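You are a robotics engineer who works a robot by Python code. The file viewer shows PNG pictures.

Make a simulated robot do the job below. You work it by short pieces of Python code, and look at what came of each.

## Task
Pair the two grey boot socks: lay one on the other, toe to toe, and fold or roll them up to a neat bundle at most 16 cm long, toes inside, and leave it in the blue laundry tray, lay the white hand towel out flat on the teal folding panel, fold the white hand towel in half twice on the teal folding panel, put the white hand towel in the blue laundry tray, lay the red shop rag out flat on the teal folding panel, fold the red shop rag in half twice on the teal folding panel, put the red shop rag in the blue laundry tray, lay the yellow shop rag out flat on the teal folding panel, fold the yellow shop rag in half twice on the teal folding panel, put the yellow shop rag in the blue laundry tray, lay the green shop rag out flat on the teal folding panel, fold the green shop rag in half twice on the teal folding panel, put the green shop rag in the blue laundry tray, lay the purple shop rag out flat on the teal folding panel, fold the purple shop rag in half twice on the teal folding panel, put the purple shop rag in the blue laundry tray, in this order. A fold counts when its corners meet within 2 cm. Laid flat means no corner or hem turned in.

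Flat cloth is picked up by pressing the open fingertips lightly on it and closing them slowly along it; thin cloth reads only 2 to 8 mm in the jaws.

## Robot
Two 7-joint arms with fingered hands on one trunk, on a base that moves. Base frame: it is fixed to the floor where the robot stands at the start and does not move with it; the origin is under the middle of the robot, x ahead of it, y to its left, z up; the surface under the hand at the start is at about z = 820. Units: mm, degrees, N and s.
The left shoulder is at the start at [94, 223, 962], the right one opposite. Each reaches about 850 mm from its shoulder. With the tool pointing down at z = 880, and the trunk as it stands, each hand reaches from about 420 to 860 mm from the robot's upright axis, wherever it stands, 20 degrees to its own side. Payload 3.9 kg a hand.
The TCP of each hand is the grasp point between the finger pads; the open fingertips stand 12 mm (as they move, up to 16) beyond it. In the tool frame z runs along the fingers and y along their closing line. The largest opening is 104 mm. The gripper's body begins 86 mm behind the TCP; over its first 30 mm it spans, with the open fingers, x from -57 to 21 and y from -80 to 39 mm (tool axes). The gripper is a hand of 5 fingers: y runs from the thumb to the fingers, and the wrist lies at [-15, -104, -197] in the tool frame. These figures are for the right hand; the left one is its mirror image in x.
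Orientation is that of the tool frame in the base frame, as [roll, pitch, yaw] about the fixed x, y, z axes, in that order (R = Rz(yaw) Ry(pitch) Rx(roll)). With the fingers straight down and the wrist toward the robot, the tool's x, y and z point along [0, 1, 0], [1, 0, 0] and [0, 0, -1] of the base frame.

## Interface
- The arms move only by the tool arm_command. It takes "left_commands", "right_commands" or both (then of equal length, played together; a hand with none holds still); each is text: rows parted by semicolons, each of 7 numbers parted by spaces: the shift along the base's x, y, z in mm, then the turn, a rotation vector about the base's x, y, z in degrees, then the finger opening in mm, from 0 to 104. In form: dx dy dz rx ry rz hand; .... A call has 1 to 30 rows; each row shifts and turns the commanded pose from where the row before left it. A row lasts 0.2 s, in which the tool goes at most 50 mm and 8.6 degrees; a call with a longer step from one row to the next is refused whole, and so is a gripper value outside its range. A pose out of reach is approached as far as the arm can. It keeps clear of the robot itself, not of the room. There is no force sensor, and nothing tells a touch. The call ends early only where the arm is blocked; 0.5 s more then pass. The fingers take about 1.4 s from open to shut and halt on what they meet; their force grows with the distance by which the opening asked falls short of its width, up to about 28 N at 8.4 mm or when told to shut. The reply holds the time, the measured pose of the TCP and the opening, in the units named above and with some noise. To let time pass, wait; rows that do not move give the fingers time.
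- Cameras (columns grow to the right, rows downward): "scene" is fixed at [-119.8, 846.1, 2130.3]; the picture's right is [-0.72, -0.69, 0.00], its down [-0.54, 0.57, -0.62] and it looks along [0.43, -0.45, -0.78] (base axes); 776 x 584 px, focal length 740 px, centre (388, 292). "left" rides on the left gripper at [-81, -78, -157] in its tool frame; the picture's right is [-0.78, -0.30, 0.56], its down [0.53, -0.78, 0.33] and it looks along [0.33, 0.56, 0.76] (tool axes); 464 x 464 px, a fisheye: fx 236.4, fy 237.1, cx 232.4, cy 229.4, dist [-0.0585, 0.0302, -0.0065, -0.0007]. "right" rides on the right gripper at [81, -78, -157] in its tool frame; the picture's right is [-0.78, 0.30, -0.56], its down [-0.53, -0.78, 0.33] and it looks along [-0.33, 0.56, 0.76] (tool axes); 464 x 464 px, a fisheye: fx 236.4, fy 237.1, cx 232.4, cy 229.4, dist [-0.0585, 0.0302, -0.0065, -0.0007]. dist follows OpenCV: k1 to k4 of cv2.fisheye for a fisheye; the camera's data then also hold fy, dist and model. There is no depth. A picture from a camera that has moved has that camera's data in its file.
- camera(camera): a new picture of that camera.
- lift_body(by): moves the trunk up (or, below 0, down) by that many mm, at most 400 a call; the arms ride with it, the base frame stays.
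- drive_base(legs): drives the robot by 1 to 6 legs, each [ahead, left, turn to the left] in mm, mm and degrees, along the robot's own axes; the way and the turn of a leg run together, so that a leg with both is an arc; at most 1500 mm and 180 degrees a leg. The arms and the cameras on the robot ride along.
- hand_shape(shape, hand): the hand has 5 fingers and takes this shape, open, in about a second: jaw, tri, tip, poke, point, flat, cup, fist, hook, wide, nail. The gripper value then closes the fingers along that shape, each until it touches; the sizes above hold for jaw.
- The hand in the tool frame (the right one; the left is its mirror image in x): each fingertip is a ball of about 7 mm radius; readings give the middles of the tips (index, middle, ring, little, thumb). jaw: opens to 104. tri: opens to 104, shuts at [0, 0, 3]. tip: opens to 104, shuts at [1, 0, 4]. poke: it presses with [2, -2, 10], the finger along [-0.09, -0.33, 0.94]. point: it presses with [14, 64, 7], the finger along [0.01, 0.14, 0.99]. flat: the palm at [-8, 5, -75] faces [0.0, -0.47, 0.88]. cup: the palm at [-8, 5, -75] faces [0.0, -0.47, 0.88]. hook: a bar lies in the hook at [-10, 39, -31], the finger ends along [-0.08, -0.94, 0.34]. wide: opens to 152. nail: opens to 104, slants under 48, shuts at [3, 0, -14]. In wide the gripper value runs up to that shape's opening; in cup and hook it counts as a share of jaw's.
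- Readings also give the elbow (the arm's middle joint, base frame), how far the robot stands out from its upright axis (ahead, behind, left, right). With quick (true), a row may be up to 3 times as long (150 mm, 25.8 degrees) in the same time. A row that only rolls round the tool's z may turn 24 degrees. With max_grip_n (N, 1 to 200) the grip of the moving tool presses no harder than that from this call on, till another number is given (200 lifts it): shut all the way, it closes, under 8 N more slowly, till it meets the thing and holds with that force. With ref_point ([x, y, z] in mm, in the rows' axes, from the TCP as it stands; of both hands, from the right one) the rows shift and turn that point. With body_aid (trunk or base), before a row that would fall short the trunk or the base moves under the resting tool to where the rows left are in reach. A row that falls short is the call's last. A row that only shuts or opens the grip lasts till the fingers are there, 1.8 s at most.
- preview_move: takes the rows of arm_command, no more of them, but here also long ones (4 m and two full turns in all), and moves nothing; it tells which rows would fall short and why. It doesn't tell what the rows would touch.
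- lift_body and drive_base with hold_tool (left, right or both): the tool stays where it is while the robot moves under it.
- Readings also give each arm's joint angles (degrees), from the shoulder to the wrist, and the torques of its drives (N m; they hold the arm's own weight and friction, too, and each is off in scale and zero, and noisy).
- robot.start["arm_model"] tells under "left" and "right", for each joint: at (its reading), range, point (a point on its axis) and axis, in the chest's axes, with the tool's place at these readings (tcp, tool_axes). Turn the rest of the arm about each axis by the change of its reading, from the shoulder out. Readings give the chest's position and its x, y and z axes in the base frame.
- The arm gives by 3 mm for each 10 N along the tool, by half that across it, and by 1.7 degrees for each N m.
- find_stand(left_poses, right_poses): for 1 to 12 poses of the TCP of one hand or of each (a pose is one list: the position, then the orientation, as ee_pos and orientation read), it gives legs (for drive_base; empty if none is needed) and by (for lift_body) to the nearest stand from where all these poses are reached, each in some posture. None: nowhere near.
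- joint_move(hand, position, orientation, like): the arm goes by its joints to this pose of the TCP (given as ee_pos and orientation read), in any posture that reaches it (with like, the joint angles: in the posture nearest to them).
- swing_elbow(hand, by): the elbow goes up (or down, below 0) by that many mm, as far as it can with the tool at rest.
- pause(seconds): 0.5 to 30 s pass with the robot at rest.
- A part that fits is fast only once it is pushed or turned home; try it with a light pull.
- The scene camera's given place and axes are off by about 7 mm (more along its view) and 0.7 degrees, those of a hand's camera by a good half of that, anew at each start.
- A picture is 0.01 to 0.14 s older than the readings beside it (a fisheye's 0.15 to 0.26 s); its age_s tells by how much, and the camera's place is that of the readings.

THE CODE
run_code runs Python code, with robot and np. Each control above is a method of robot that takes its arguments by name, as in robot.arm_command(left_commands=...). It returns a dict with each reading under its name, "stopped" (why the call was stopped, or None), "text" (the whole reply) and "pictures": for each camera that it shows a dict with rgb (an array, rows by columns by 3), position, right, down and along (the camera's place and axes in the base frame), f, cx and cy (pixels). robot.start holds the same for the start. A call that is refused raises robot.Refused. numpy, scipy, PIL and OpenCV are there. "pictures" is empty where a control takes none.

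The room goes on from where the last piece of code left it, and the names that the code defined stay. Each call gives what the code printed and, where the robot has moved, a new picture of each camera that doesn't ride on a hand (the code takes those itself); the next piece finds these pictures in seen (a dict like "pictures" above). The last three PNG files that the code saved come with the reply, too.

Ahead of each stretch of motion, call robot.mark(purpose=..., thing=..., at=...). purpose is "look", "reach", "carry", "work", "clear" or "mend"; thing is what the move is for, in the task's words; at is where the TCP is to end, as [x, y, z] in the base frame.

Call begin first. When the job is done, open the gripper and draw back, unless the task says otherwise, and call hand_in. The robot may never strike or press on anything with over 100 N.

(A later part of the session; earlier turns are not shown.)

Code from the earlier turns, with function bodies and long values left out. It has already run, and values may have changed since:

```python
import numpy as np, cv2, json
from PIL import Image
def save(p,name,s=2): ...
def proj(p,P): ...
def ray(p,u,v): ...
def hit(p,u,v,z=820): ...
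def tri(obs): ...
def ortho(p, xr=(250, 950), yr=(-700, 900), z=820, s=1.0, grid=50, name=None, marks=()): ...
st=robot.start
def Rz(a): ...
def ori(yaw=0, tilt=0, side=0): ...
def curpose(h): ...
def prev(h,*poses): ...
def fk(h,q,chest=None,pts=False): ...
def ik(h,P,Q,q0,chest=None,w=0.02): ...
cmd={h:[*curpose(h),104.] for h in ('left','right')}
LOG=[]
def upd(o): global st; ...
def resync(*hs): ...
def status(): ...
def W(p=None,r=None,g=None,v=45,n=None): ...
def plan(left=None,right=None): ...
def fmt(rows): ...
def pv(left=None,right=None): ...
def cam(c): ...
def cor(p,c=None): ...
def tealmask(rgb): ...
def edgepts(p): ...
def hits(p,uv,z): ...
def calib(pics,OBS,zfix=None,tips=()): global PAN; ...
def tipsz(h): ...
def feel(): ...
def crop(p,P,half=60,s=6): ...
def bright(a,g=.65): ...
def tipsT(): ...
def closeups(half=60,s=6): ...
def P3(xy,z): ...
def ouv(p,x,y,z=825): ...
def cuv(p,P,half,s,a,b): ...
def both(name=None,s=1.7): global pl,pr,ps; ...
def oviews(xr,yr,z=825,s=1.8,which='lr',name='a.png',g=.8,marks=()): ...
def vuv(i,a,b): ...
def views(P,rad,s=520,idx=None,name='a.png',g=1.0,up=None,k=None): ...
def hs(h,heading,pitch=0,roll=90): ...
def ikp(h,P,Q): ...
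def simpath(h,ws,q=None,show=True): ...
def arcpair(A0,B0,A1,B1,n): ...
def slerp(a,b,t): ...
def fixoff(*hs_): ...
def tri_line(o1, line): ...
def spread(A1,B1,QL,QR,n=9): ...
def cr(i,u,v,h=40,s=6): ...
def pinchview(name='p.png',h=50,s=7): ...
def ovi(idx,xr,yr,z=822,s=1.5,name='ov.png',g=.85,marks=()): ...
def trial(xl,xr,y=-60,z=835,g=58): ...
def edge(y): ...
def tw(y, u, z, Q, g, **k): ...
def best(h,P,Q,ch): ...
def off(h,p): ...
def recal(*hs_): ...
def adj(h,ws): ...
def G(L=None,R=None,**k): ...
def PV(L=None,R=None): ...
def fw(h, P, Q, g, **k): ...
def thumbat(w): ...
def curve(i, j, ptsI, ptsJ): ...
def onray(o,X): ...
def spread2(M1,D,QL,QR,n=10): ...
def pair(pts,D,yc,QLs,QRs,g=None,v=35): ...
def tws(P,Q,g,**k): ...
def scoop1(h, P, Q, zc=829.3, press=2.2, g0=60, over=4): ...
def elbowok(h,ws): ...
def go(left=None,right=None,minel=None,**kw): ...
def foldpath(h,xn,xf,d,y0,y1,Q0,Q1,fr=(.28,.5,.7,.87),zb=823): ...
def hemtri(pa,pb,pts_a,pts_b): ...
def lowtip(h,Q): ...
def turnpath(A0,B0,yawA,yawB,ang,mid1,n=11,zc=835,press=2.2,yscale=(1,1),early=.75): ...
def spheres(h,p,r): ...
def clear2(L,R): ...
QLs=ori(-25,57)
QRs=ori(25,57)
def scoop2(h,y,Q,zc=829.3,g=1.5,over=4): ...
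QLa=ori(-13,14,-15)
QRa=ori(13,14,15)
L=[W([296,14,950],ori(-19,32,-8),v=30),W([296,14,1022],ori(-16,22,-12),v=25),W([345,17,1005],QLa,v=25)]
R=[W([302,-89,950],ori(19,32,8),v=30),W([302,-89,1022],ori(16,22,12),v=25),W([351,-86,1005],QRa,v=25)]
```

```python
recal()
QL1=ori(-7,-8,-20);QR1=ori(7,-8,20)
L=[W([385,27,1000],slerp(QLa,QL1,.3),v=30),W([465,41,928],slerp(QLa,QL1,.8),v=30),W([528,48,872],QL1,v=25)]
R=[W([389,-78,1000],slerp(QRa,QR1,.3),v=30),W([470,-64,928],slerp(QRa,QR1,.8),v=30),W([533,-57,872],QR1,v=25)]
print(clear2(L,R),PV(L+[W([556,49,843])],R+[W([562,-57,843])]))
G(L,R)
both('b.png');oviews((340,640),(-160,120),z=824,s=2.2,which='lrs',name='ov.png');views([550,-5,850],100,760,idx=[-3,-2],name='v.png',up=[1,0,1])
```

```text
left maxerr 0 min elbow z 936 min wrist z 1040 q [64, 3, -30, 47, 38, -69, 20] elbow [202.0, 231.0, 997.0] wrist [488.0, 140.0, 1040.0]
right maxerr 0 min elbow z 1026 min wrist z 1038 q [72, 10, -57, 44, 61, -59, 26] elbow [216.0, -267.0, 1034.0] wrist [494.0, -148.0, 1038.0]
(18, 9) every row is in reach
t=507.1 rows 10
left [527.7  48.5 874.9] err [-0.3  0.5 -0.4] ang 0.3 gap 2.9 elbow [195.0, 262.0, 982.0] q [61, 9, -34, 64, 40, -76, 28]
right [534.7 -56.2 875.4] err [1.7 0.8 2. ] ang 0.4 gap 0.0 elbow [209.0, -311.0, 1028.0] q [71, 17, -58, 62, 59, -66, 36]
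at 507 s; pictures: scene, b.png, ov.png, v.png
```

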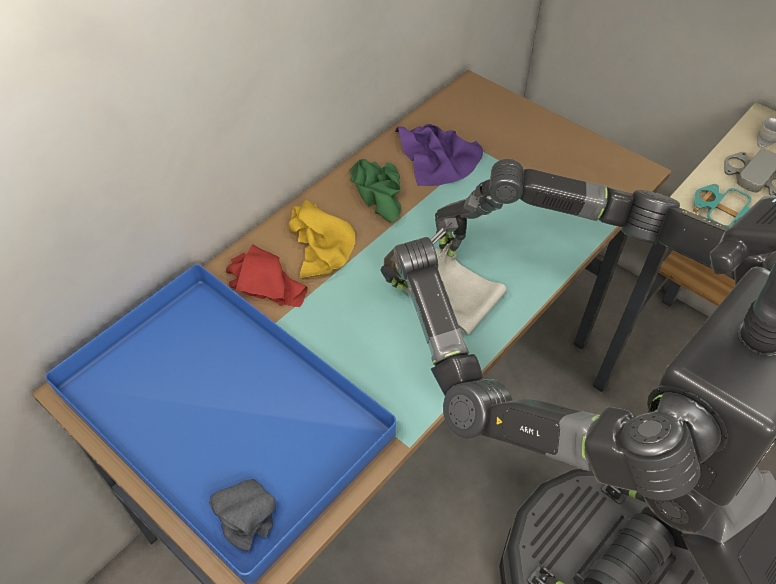

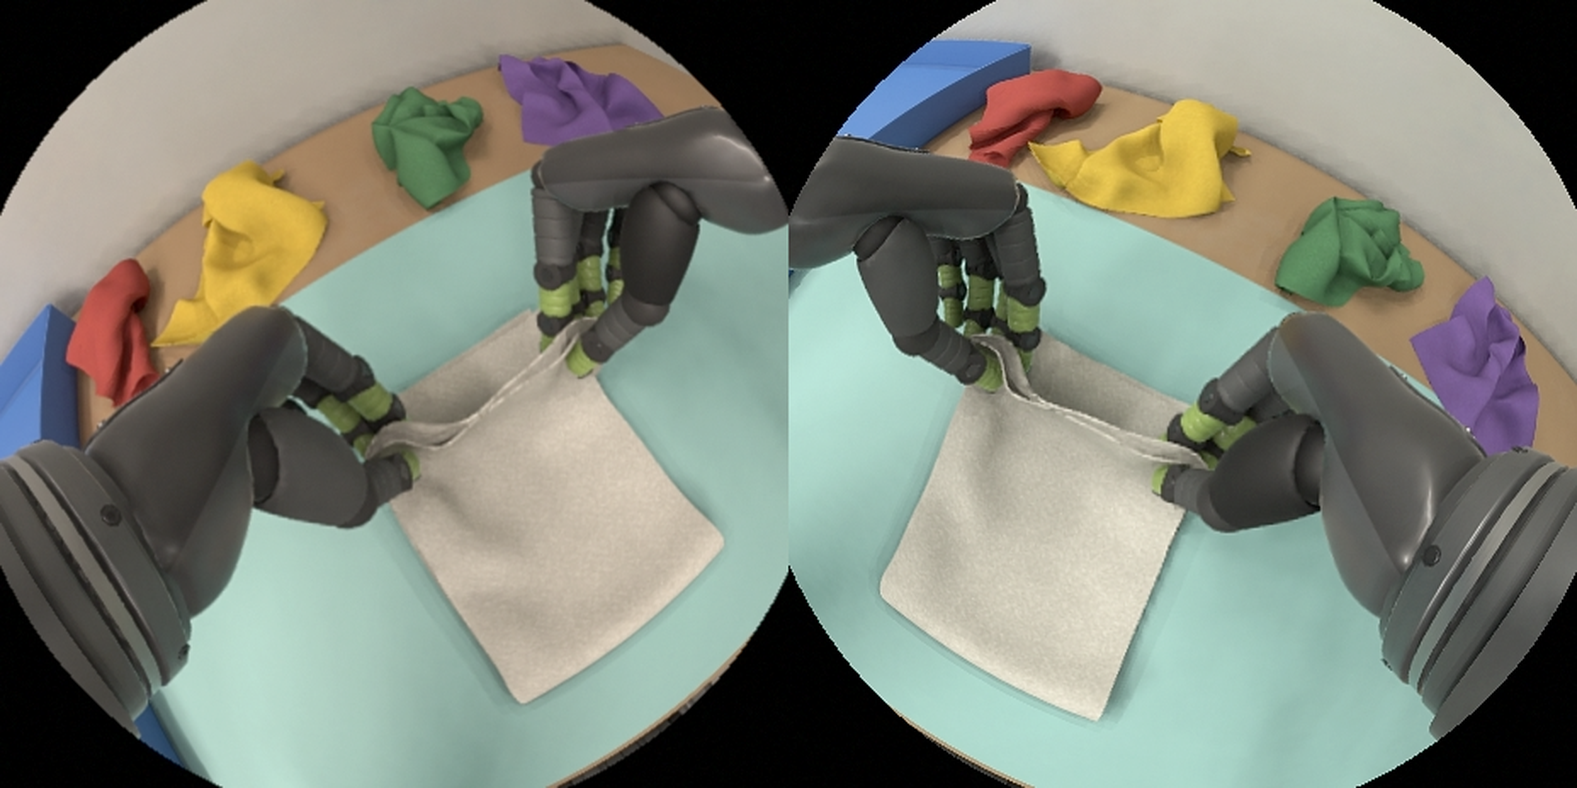

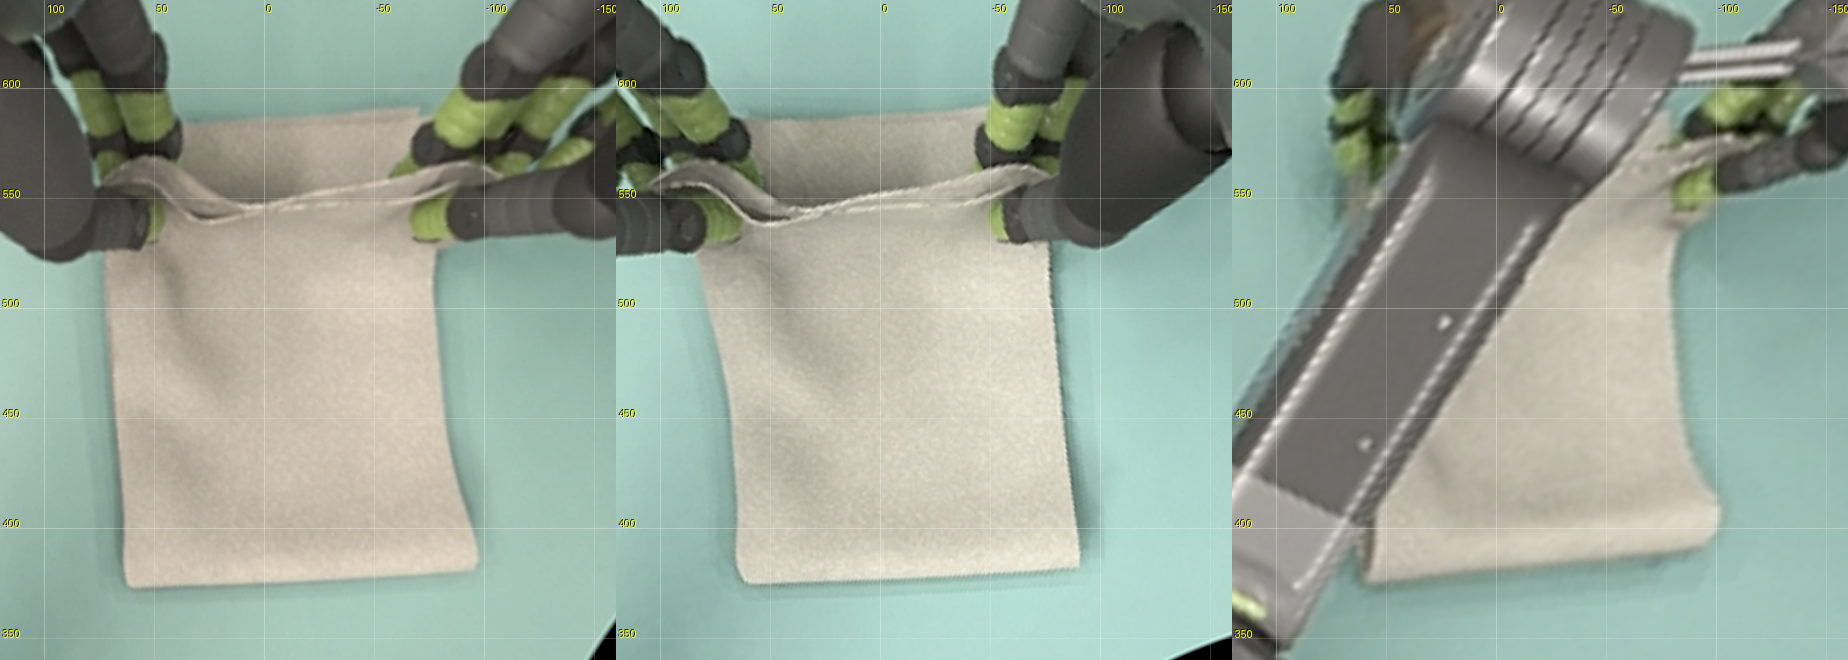

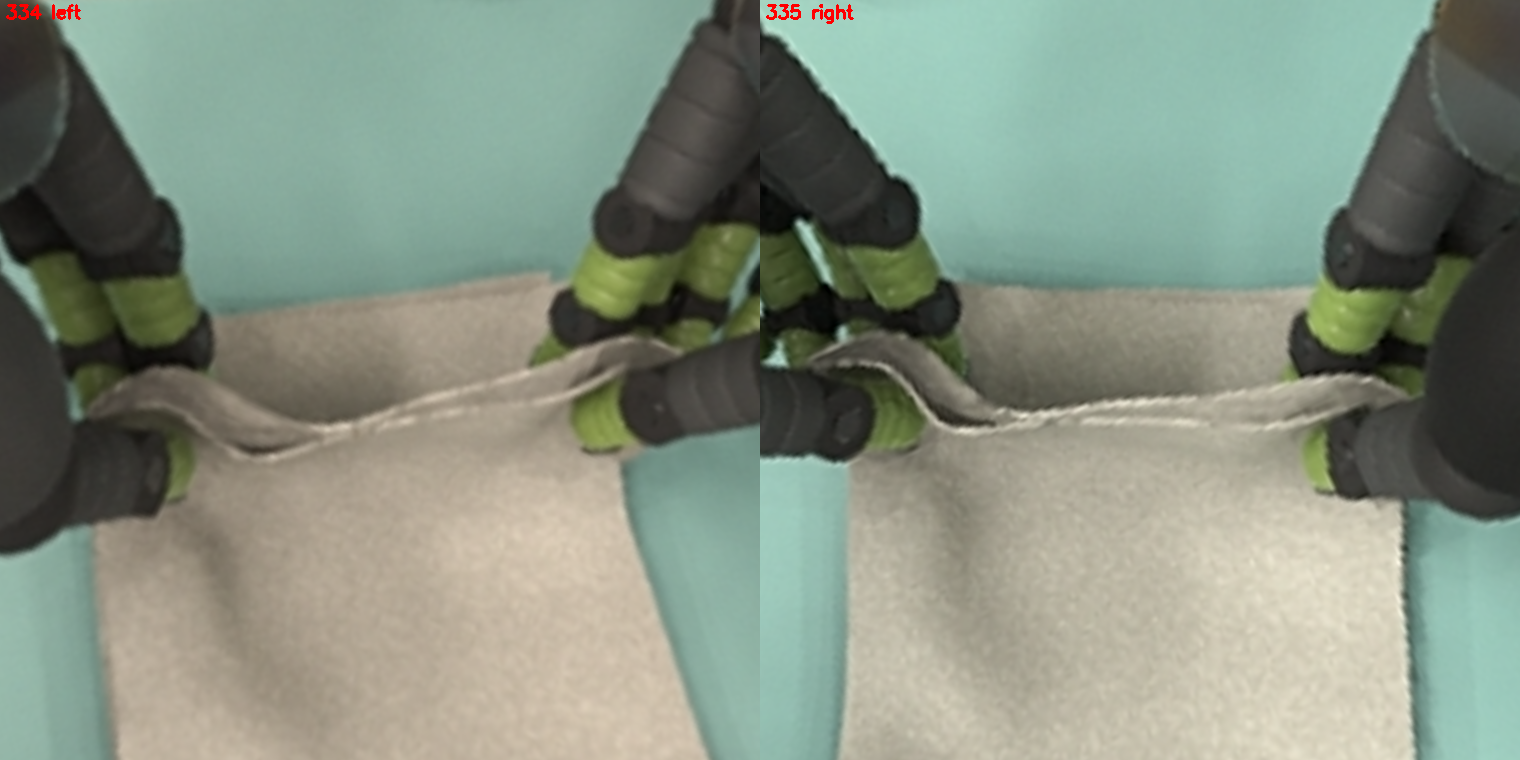

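```python
recal()
zl=824-lowtip('left',QL1);zr=824-lowtip('right',QR1);print(zl,zr)
L=[W([547,48,854],v=16),W([558,48,max(zl,841)],v=10),W(n=1)];R=[W([552,-58,854],v=16),W([563,-58,max(zr,841)],v=10),W(n=1)]
G(L,R,quiet=True);feel()
robot.mark(purpose='clear',thing='white hand towel',at=[560,70,900])
QL2=ori(-7,2,-20);QR2=ori(7,2,20)
L=[W(L[1]['p']+np.array([0,0,4]),slerp(QL1,QL2,.6),20,n=2),W(L[1]['p']+np.array([4,3,18]),QL2,44,n=2),W([545,70,905],None,50,v=30)]
R=[W(R[1]['p']+np.array([0,0,4]),slerp(QR1,QR2,.6),20,n=2),W(R[1]['p']+np.array([4,-3,18]),QR2,44,n=2),W([545,-100,905],None,50,v=30)]
G(L,R);robot.pause(seconds=1)
both('b.png');oviews((340,640),(-160,120),z=828,s=2.2,which='lrs',name='ov.png');views([580,-70,830],50,520,name='v.png',up=[1,0,1])
```

```text
840.4295765124449 840.5257874414922
left cmdz 841.7 z 841.4 tips [831.6 826.7 825.1 831.3 833.5] gap 2.9 tq [19.24, 0.02, 2.91, 6.07, -0.2, 0.73, 0.01]
right cmdz 839.3 z 843.7 tips [834.5 829.  827.2 832.5 834.5] gap 0.0 tq [17.27, 1.92, 5.1, 3.71, -0.12, 0.46, -0.06]
t=511.2 rows 7
left [543.4  71.7 907.8] err [-1.6  1.7  2.3] ang 0.3 gap 48.4 elbow [185.0, 287.0, 975.0] q [59, 13, -33, 71, 40, -71, 27]
right [ 544.2 -100.3  905.2] err [-0.8 -0.3  2.1] ang 0.4 gap 48.9 elbow [189.0, -351.0, 1026.0] q [69, 26, -56, 71, 57, -60, 36]
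at 512 s; pictures: scene, b.png, ov.png, v.png
```

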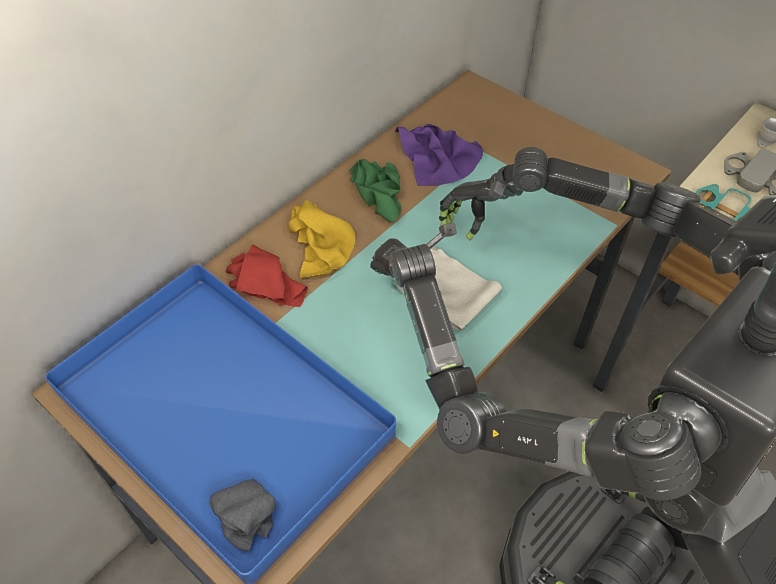

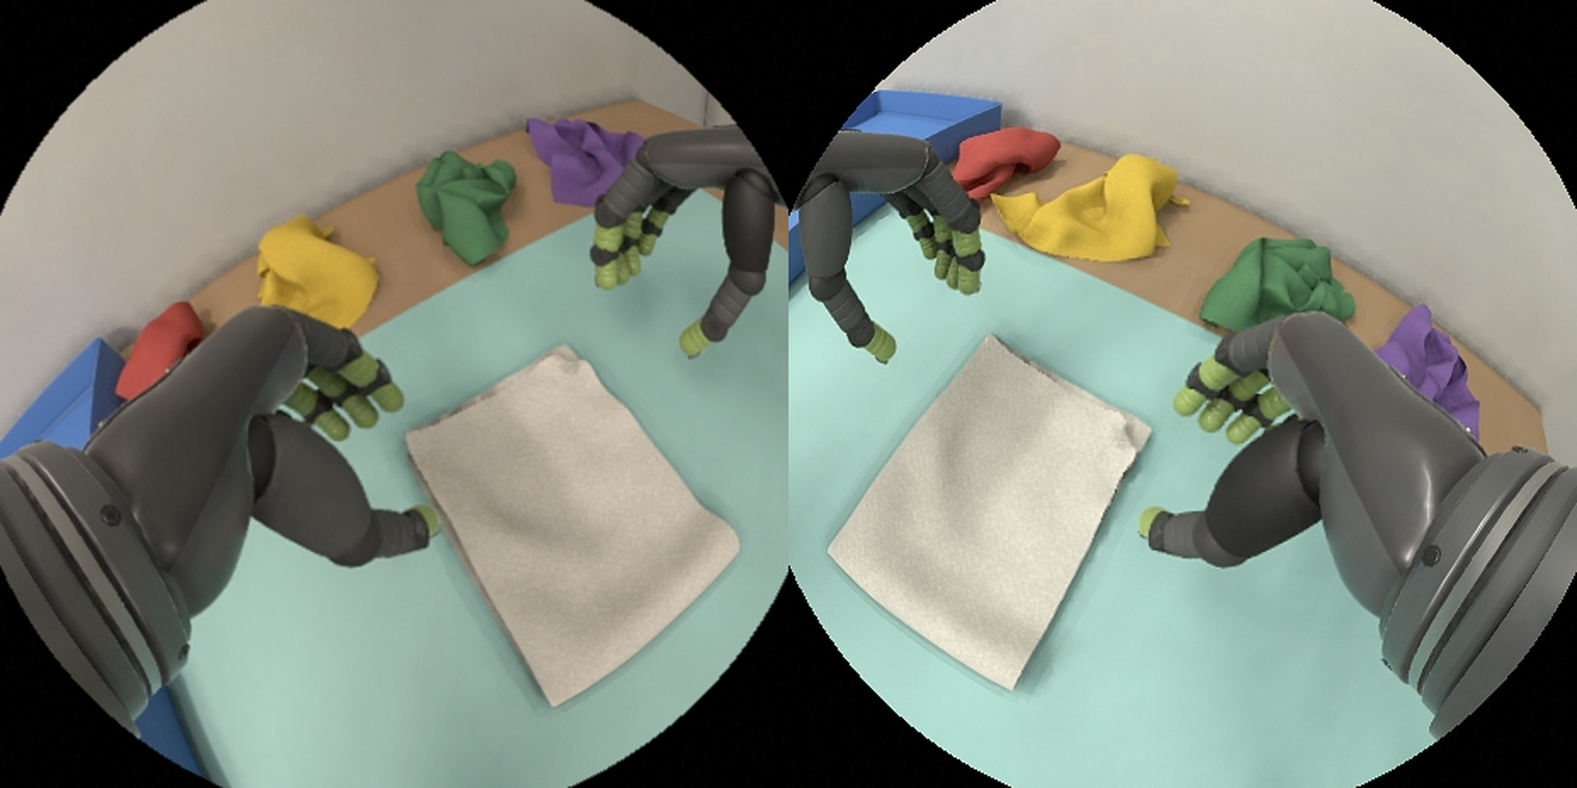

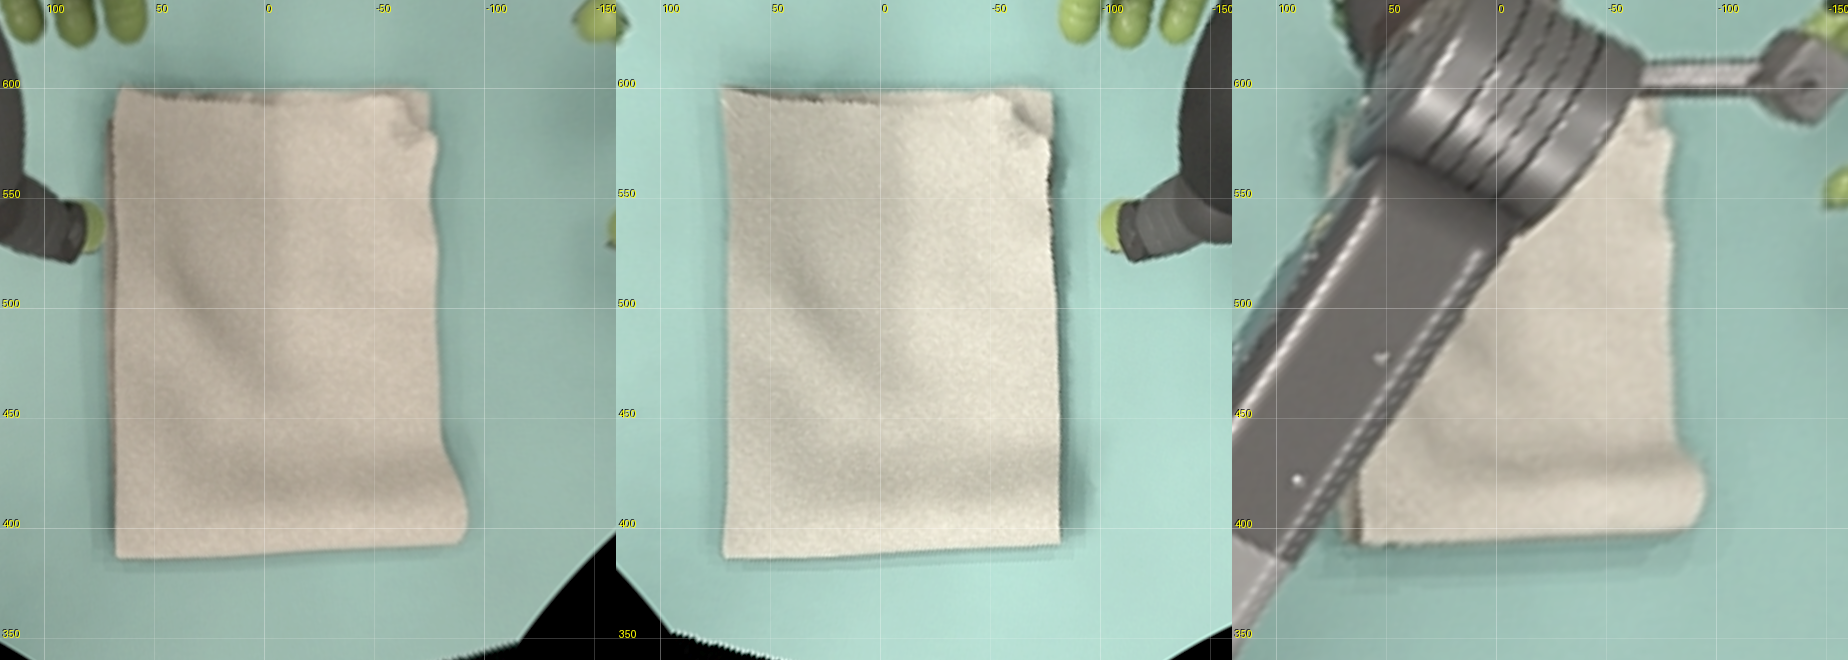

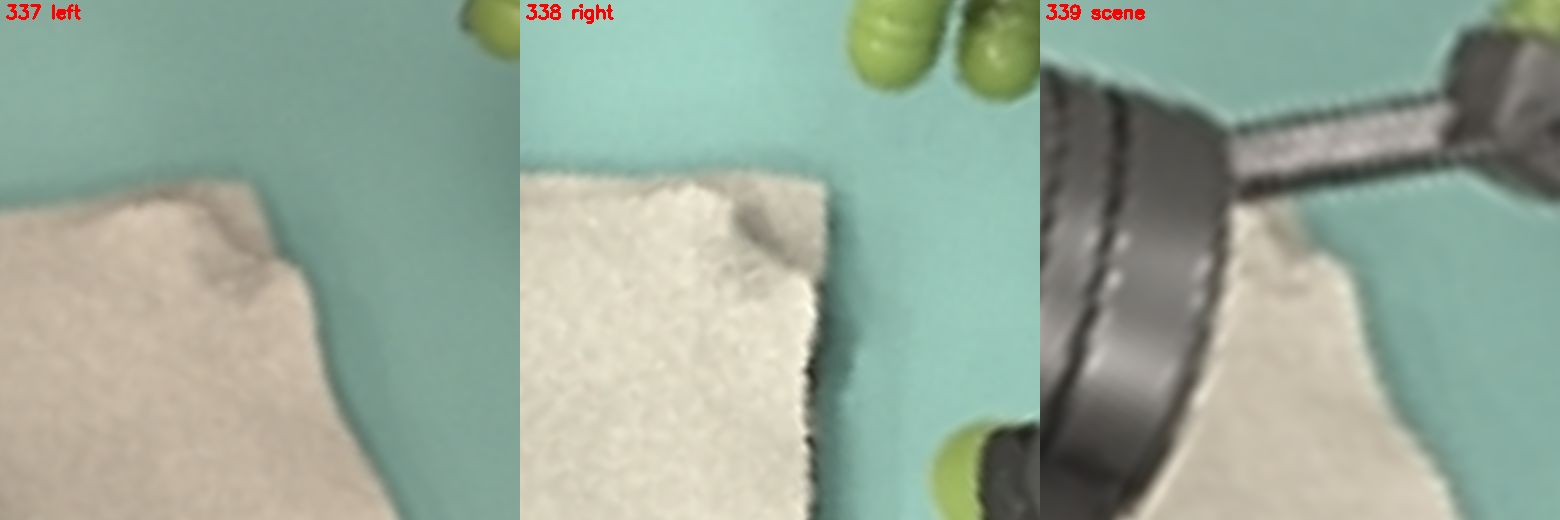

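```python
views([585,-68,833],28,760,idx=[337,338],name='v.png',up=[1,0,1],g=1.5)
a=np.array(Image.open('v.png')).astype(float);a=np.clip((a-90)*2.2,0,255).astype(np.uint8);Image.fromarray(a).save('v.png')
```

```text
at 512 s; pictures: v.png
```

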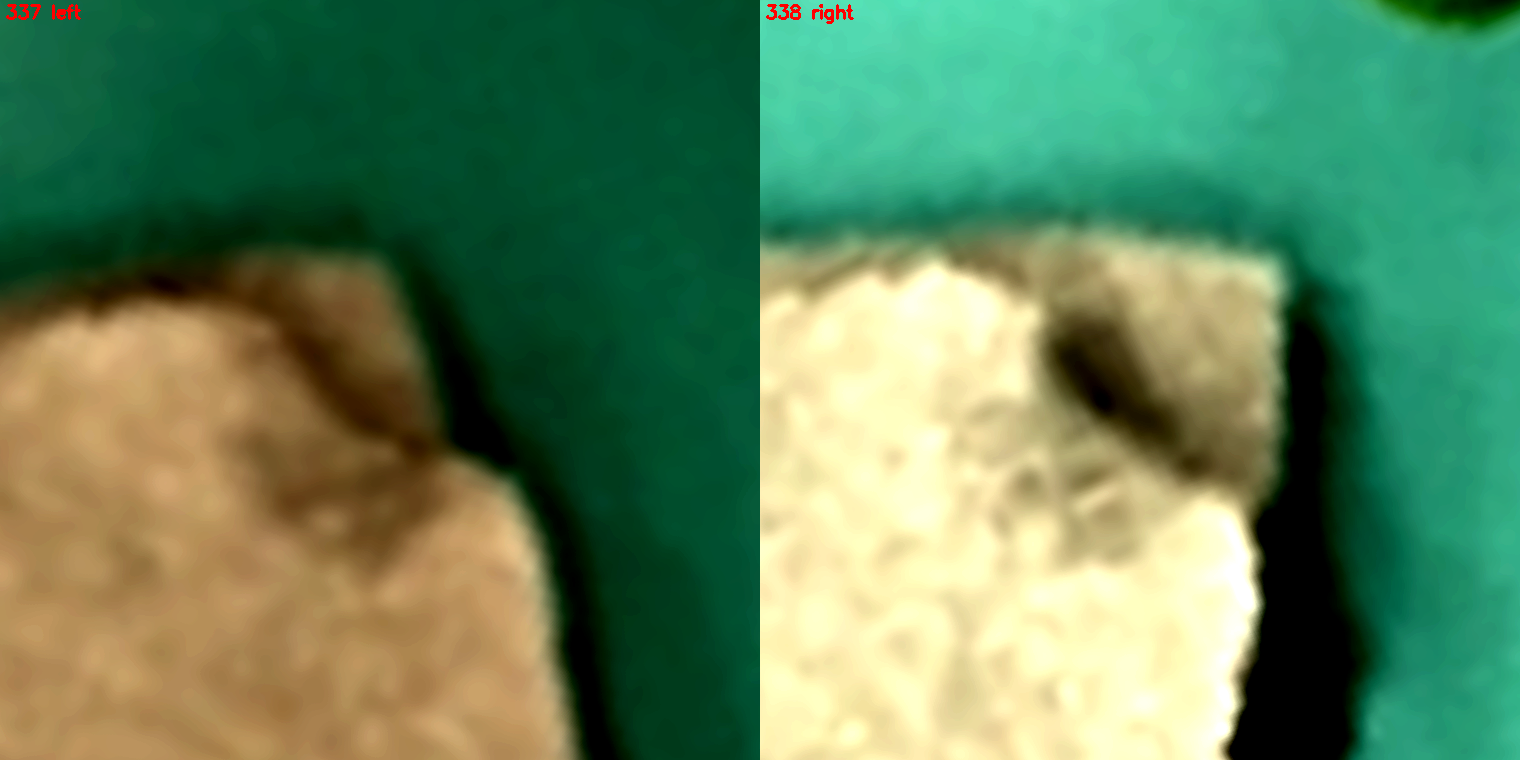

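```python
recal()
robot.mark(purpose='work',thing='white hand towel',at=[590,-50,862])
Qi=ori(5,12,6)
L=[W([450,50,905],ori(-15,0,-10),80),fw('left',[416,-3,885],ori(-20,0),100)]
R=[W([565,-75,890],slerp(cmd['right'][1],Qi,.6),50),tws([556,-46,866],Qi,50)]
print(clear2(L,R),PV(L,R))
G(L,R);recal()
both('b.png');views([582,-68,836],40,520,name='v.png',up=[.3,0,1],g=1.2)
print(st['text'][-900:])
```

```text
left maxerr 0 min elbow z 930 min wrist z 1082 q [50, 16, -49, 110, 26, -95, 38] elbow [152.0, 299.0, 930.0] wrist [269.0, 64.0, 1082.0]
right maxerr 0 min elbow z 1022 min wrist z 1043 q [70, 13, -64, 62, 32, -55, 47] elbow [212.0, -282.0, 1022.0] wrist [448.0, -92.0, 1043.0]
(41, 4) every row is in reach
t=514.5 rows 6
left [363.1  12.9 883.2] err [ 1.5 -1.2 -1.4] ang 0.3 gap 95.3 elbow [149.0, 295.0, 930.0] q [49, 16, -49, 110, 26, -95, 38]
right [585.8 -41.8 876.1] err [-0.7  1.9  1.9] ang 0.4 gap 48.9 elbow [212.0, -282.0, 1020.0] q [70, 13, -64, 63, 32, -55, 47]
9.7, 25.8, -94.8, 37.5]
left_joint torques: [13.04, -1.55, 4.73, 4.14, -0.65, 0.8, -0.02]
left_elbow: [148.7, 295.0, 930.4]
right_ee_pos: [585.8, -41.8, 876.1]
right_orientation: [168.1, -6.2, 96.0]
right_finger_gap: 48.9
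right_shape: jaw
right_fingertips: [[5.6, 32.1, 4.3], [-11.2, 32.1, 3.3], [-27.5, 32.2, 0.4], [-43.3, 34.0, -11.3], [0.1, -32.3, 2.8]]
right_joint angles: [70.3, 13.3, -63.7, 62.8, 31.7, -55.1, 46.9]
right_joint torques: [16.73, 0.99, 6.31, 3.66, -0.5, 0.59, -0.09]
right_elbow: [211.8, -281.9, 1020.1]
left joints allow a turn about the tool's z of: [160.0, -40.0]
right joints allow a turn about the tool's z of: [70.0, -60.0]
trunk travel left (down, up): [-260.0, 131.0]
robot x, y, heading: [-116.2, 2.9, 0.3]
stands out: [764.0, 388.0, 367.0, 361.0]
chest position: [-126.8, -0.7, 1144.2]
chest axes: [[0.9978, -0.0001, -0.0656], [0.0001, 1.0, 0.0], [0.0656, 0.0, 0.9978]]
at 514 s; pictures: scene, b.png, v.png
```

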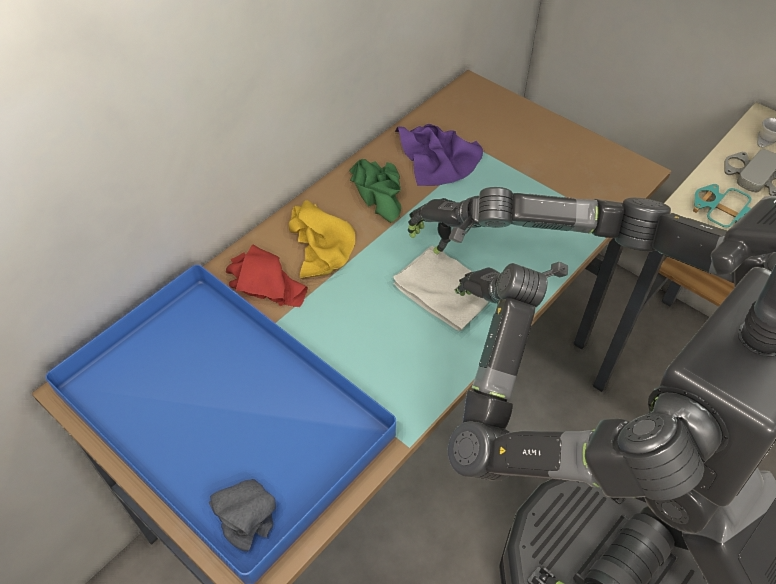

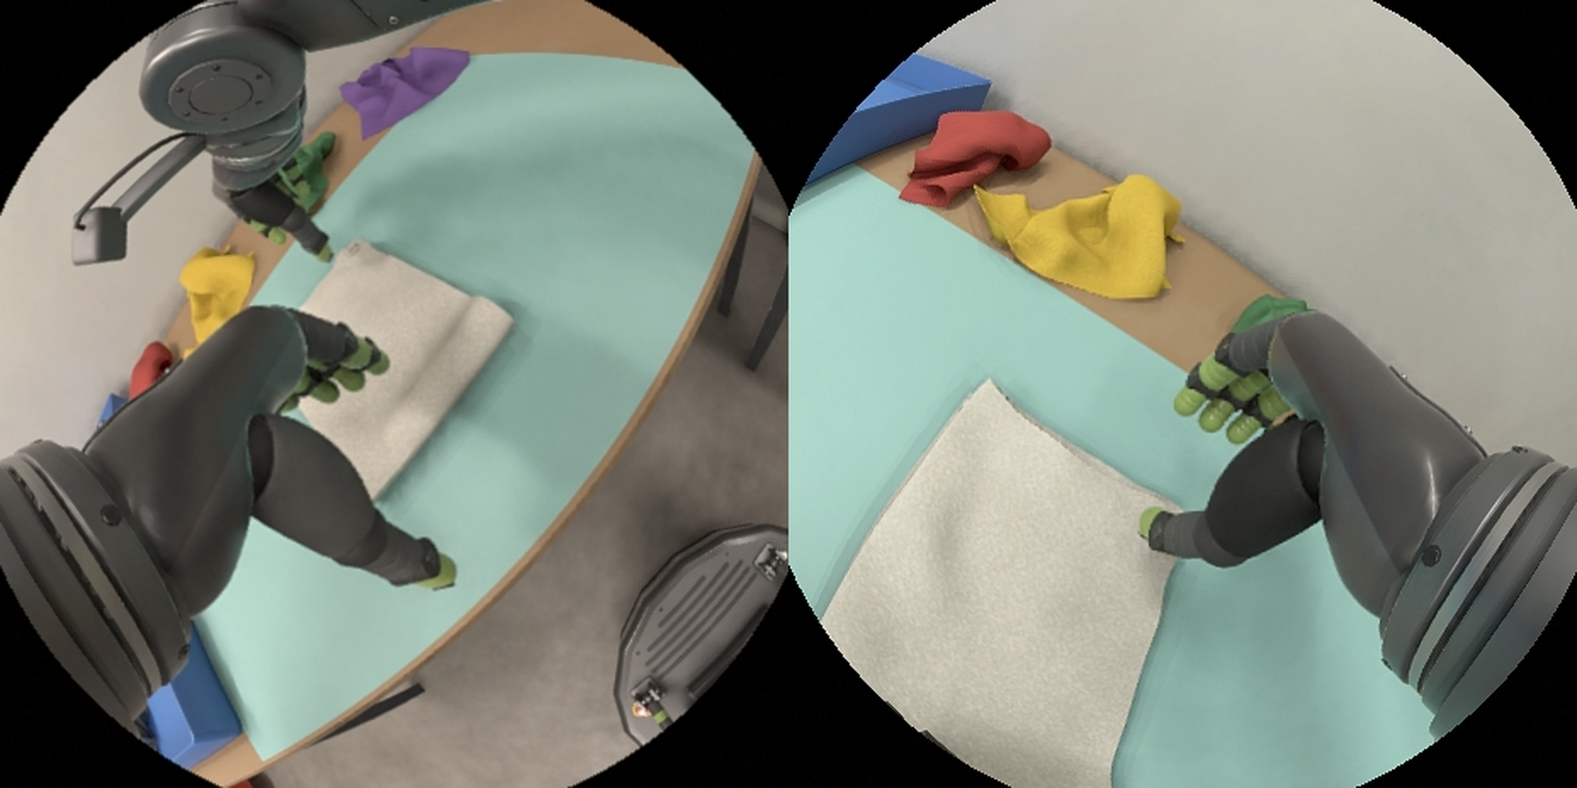

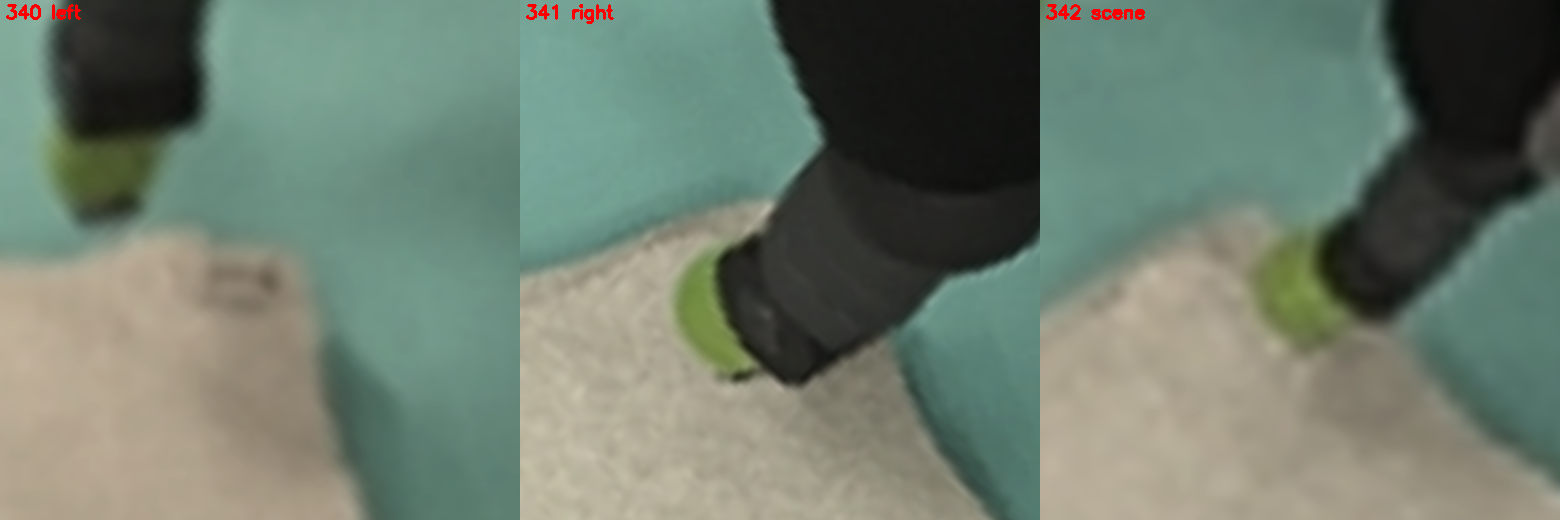

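```python
ims=[]
for i in (337,338,340):
    a=ortho(cor(LOG[i]),(555,615),(-95,-40),z=836,s=10,grid=0).astype(float).mean(2)
    m=np.median(a[350:,100:250]);a=np.clip(128+(a/m-0.93)*520,0,255).astype(np.uint8);a=cv2.cvtColor(a,cv2.COLOR_GRAY2RGB)
    for x in range(560,615,10): cv2.putText(a,str(x),(2,(615-x)*10),0,.45,(255,255,0),1)
    for y in range(-90,-39,10): cv2.putText(a,str(y),((-40-y)*10-12,12),0,.45,(255,255,0),1)
    ims.append(a);print(cor(LOG[i])['position'].round())
Image.fromarray(np.hstack(ims)).save('v.png')
```

```text
[ 462.   62. 1077.]
[ 461.  -90. 1079.]
[ 267.  -33. 1040.]
at 514 s; pictures: v.png
```

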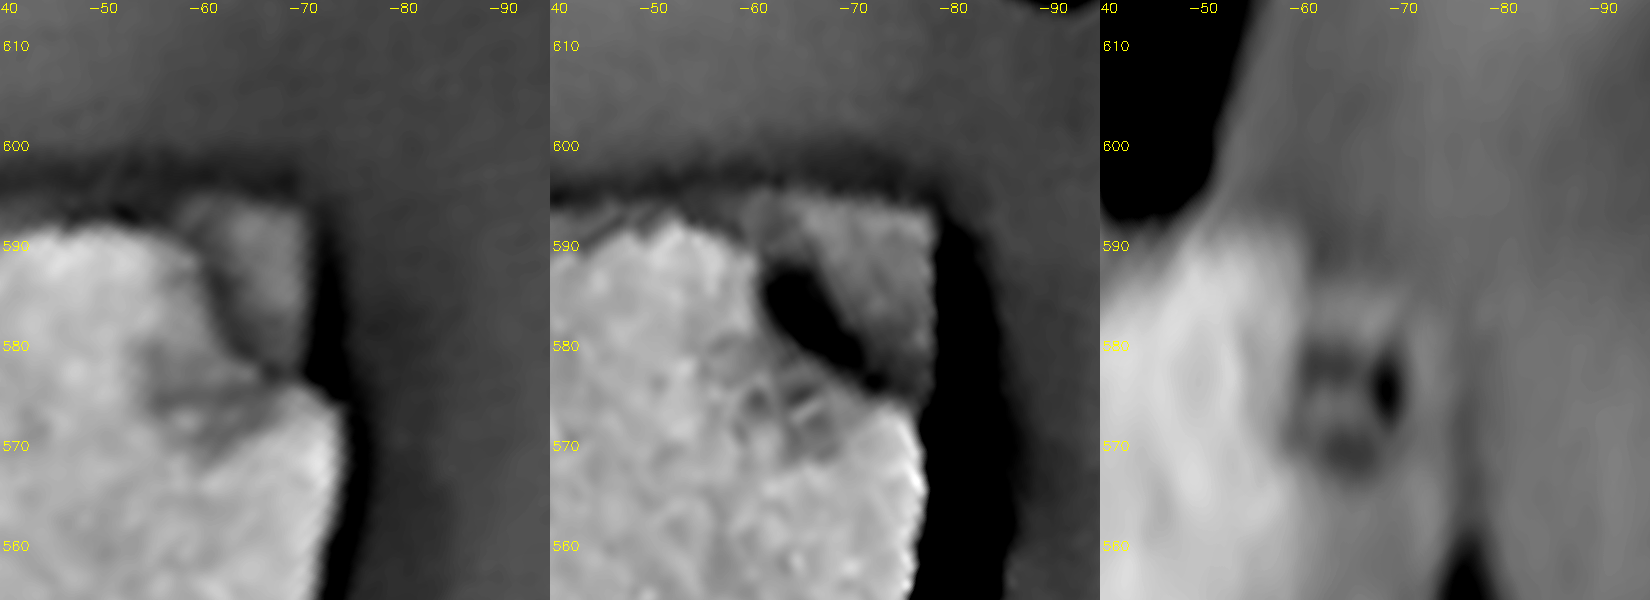

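```python
robot.mark(purpose='work',thing='white hand towel',at=[620,-70,842])
Qd=ori(-20,-2)
L=[fw('left',[423,-3,852],Qd,100,v=25),fw('left',[413,-3,830],Qd,100,v=9),W(),W(),W(),W(),W()]
R=[tws([555,-40,850],Qi,50),W(),tws([557,-42,834.5],Qi,50,v=10),tws([592,-73,833.5],Qi,50,v=9),tws([592,-73,829.5],Qi,50),W(n=3),tws([594,-75,862],Qi,50,v=16)]
L.append(W());R.append(tws([560,-125,890],Qi,50))
print(clear2(L,R),PV(L,R))
G(L,R);feel()
both('b.png');views([585,-68,833],40,520,name='v.png',up=[.3,0,1],g=1.2);oviews((340,640),(-160,120),z=828,s=2.2,which='rs',name='ov.png')
```

```text
left maxerr 0 min elbow z 913 min wrist z 1038 q [45, 16, -51, 107, 24, -90, 37] elbow [132.0, 299.0, 913.0] wrist [272.0, 62.0, 1038.0]
right maxerr 0 min elbow z 1010 min wrist z 1006 q [71, 23, -60, 66, 39, -54, 38] elbow [199.0, -333.0, 1030.0] wrist [452.0, -171.0, 1067.0]
(51, 1) every row is in reach
t=519.3 rows 22
left [358.6  12.3 837.6] err [-0.1 -1.8  0.6] ang 0.1 gap 94.9 elbow [134.0, 303.0, 916.0] q [46, 17, -51, 107, 24, -90, 38]
right [ 589.7 -126.   900.4] err [-0.8 -3.3  2.4] ang 0.4 gap 48.8 elbow [200.0, -340.0, 1033.0] q [71, 24, -61, 68, 40, -55, 39]
left cmdz 837.0 z 837.6 tips [823.  824.3 827.7 846.5 830.6] gap 94.9 tq [13.51, -1.24, 4.46, 3.95, -0.35, 0.57, -0.03]
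right cmdz 898.0 z 900.4 tips [896.5 895.6 896.7 906.7 884. ] gap 48.8 tq [17.32, 1.31, 7.28, 2.65, -0.36, 0.57, -0.16]
at 519 s; pictures: scene, b.png, v.png, ov.png
```

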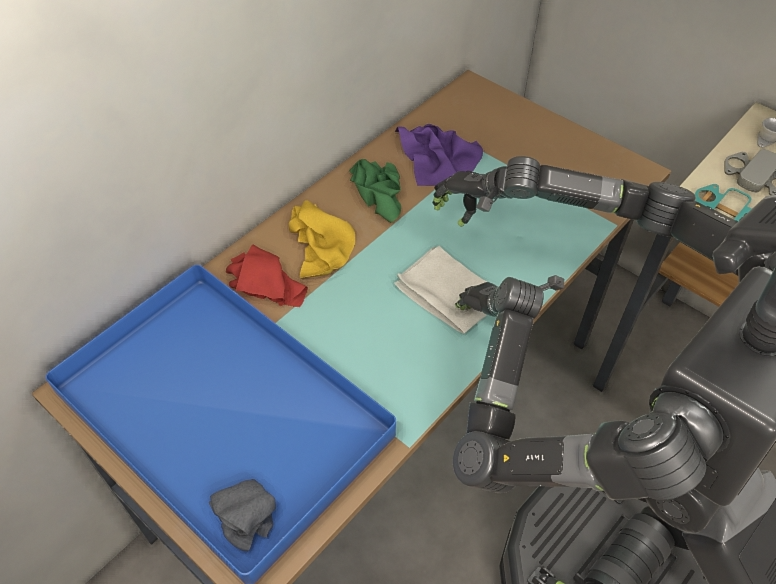

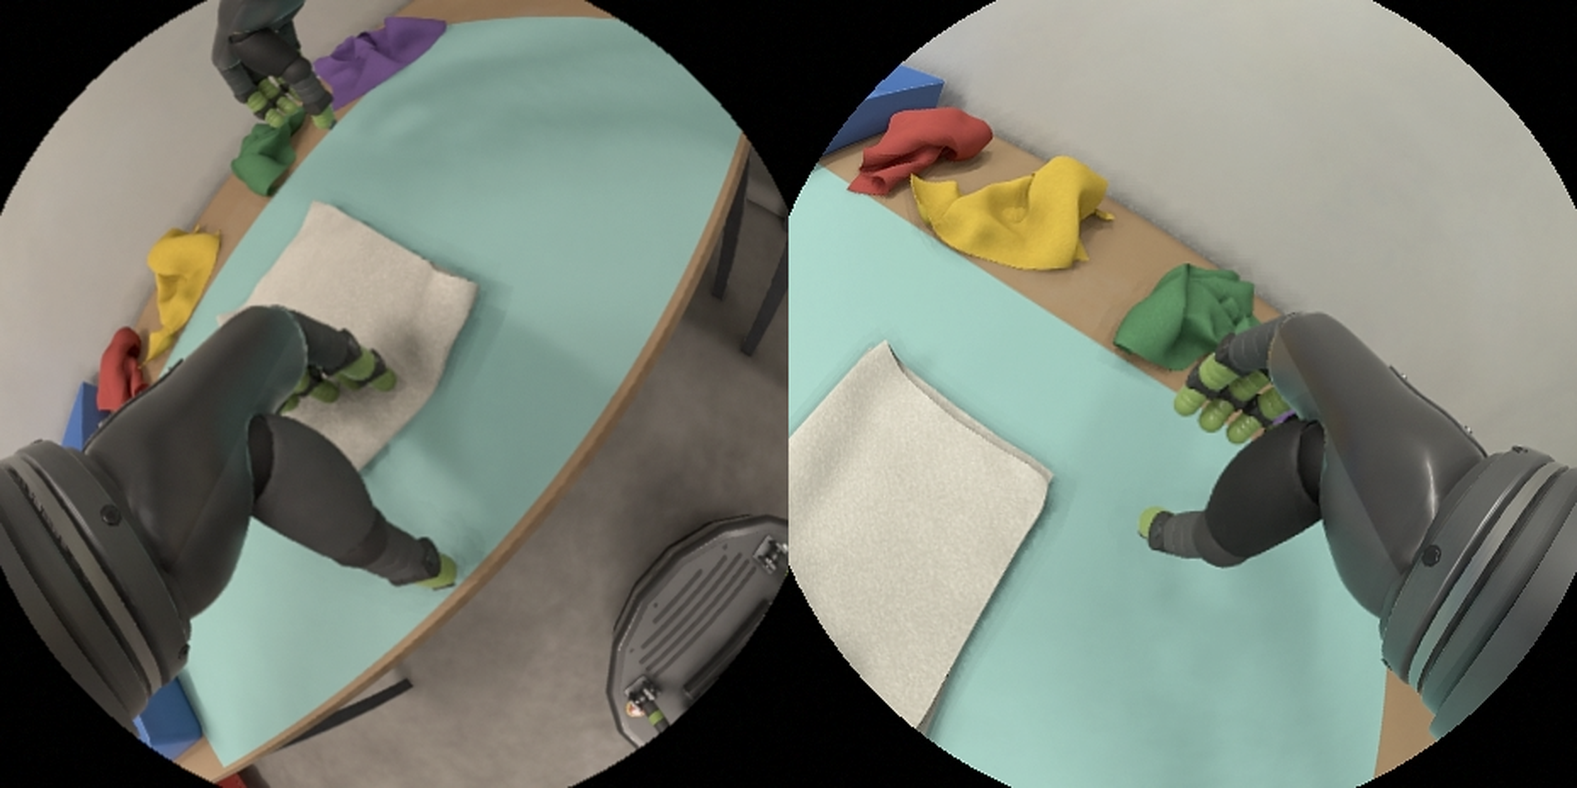

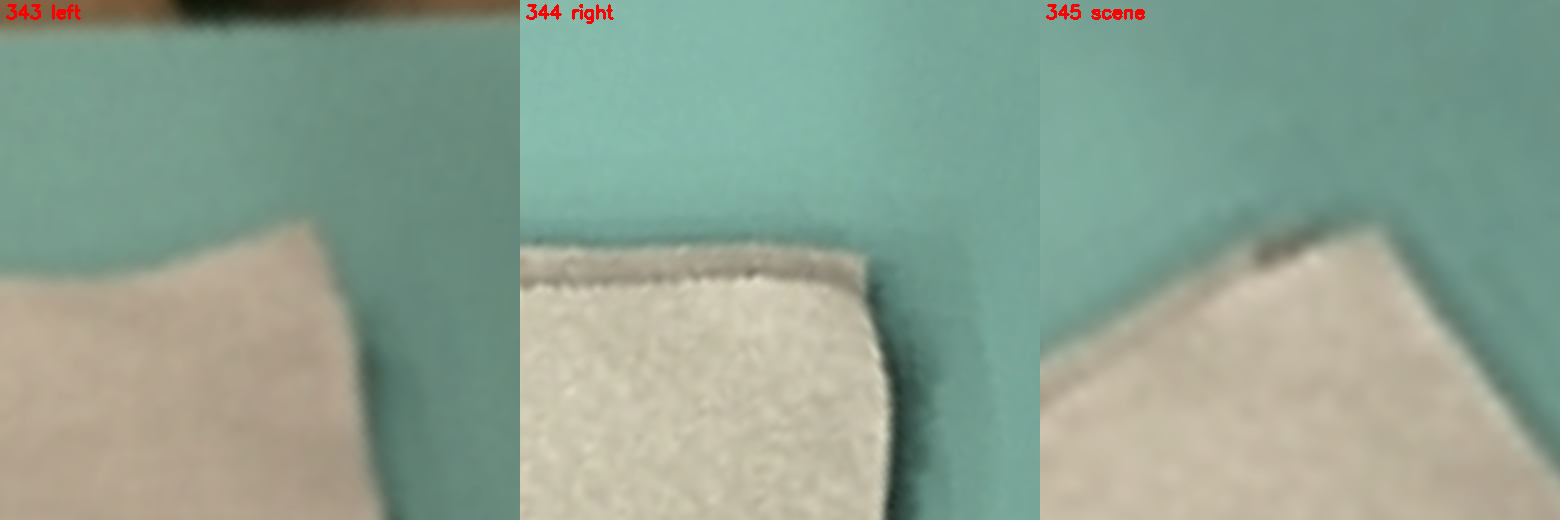

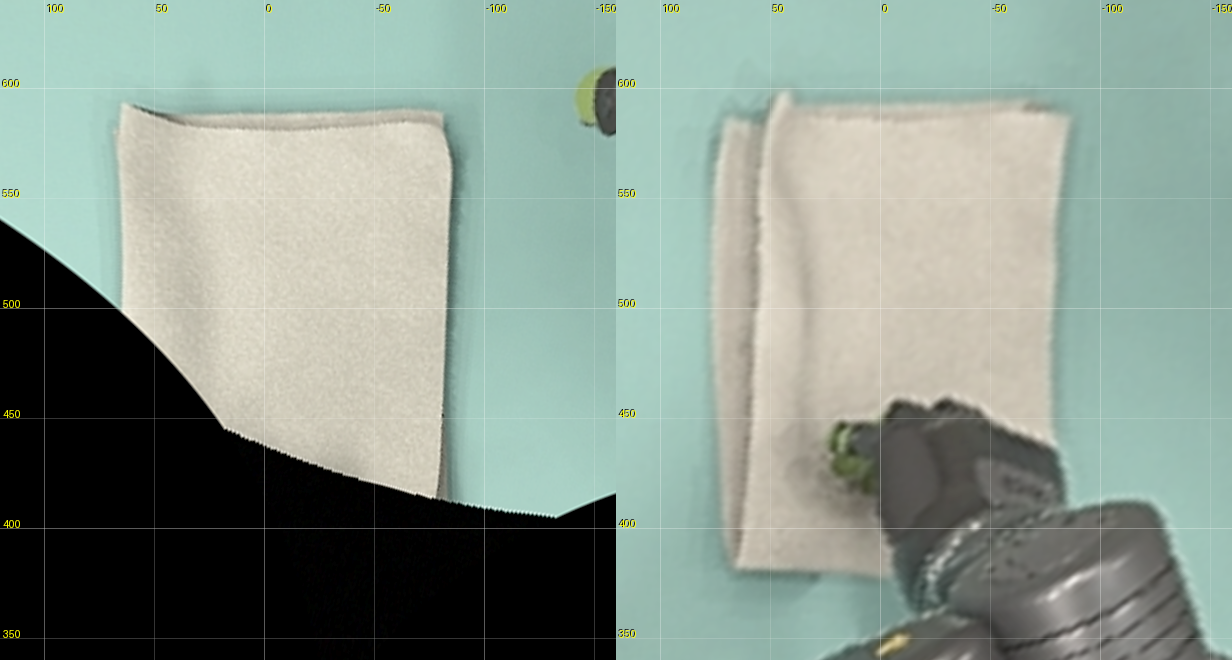

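```python
print('top tip',tri([vuv(343,312,220),vuv(344,860,292),vuv(345,1382,228)]))
print('third',hit(*vuv(344,866,260),z=828).round(1))
oviews((280,980),(180,820),z=824,s=1.3,which='s',name='ov.png')
oviews((280,980),(180,820),z=875,s=1.3,which='s',name='ov2.png')
```

```text
top tip (array([577. , -77.2, 842.7]), [2.4, 3.4, 1.2])
third [587.9 -81.4 828. ]
at 519 s; pictures: ov.png, ov2.png
```

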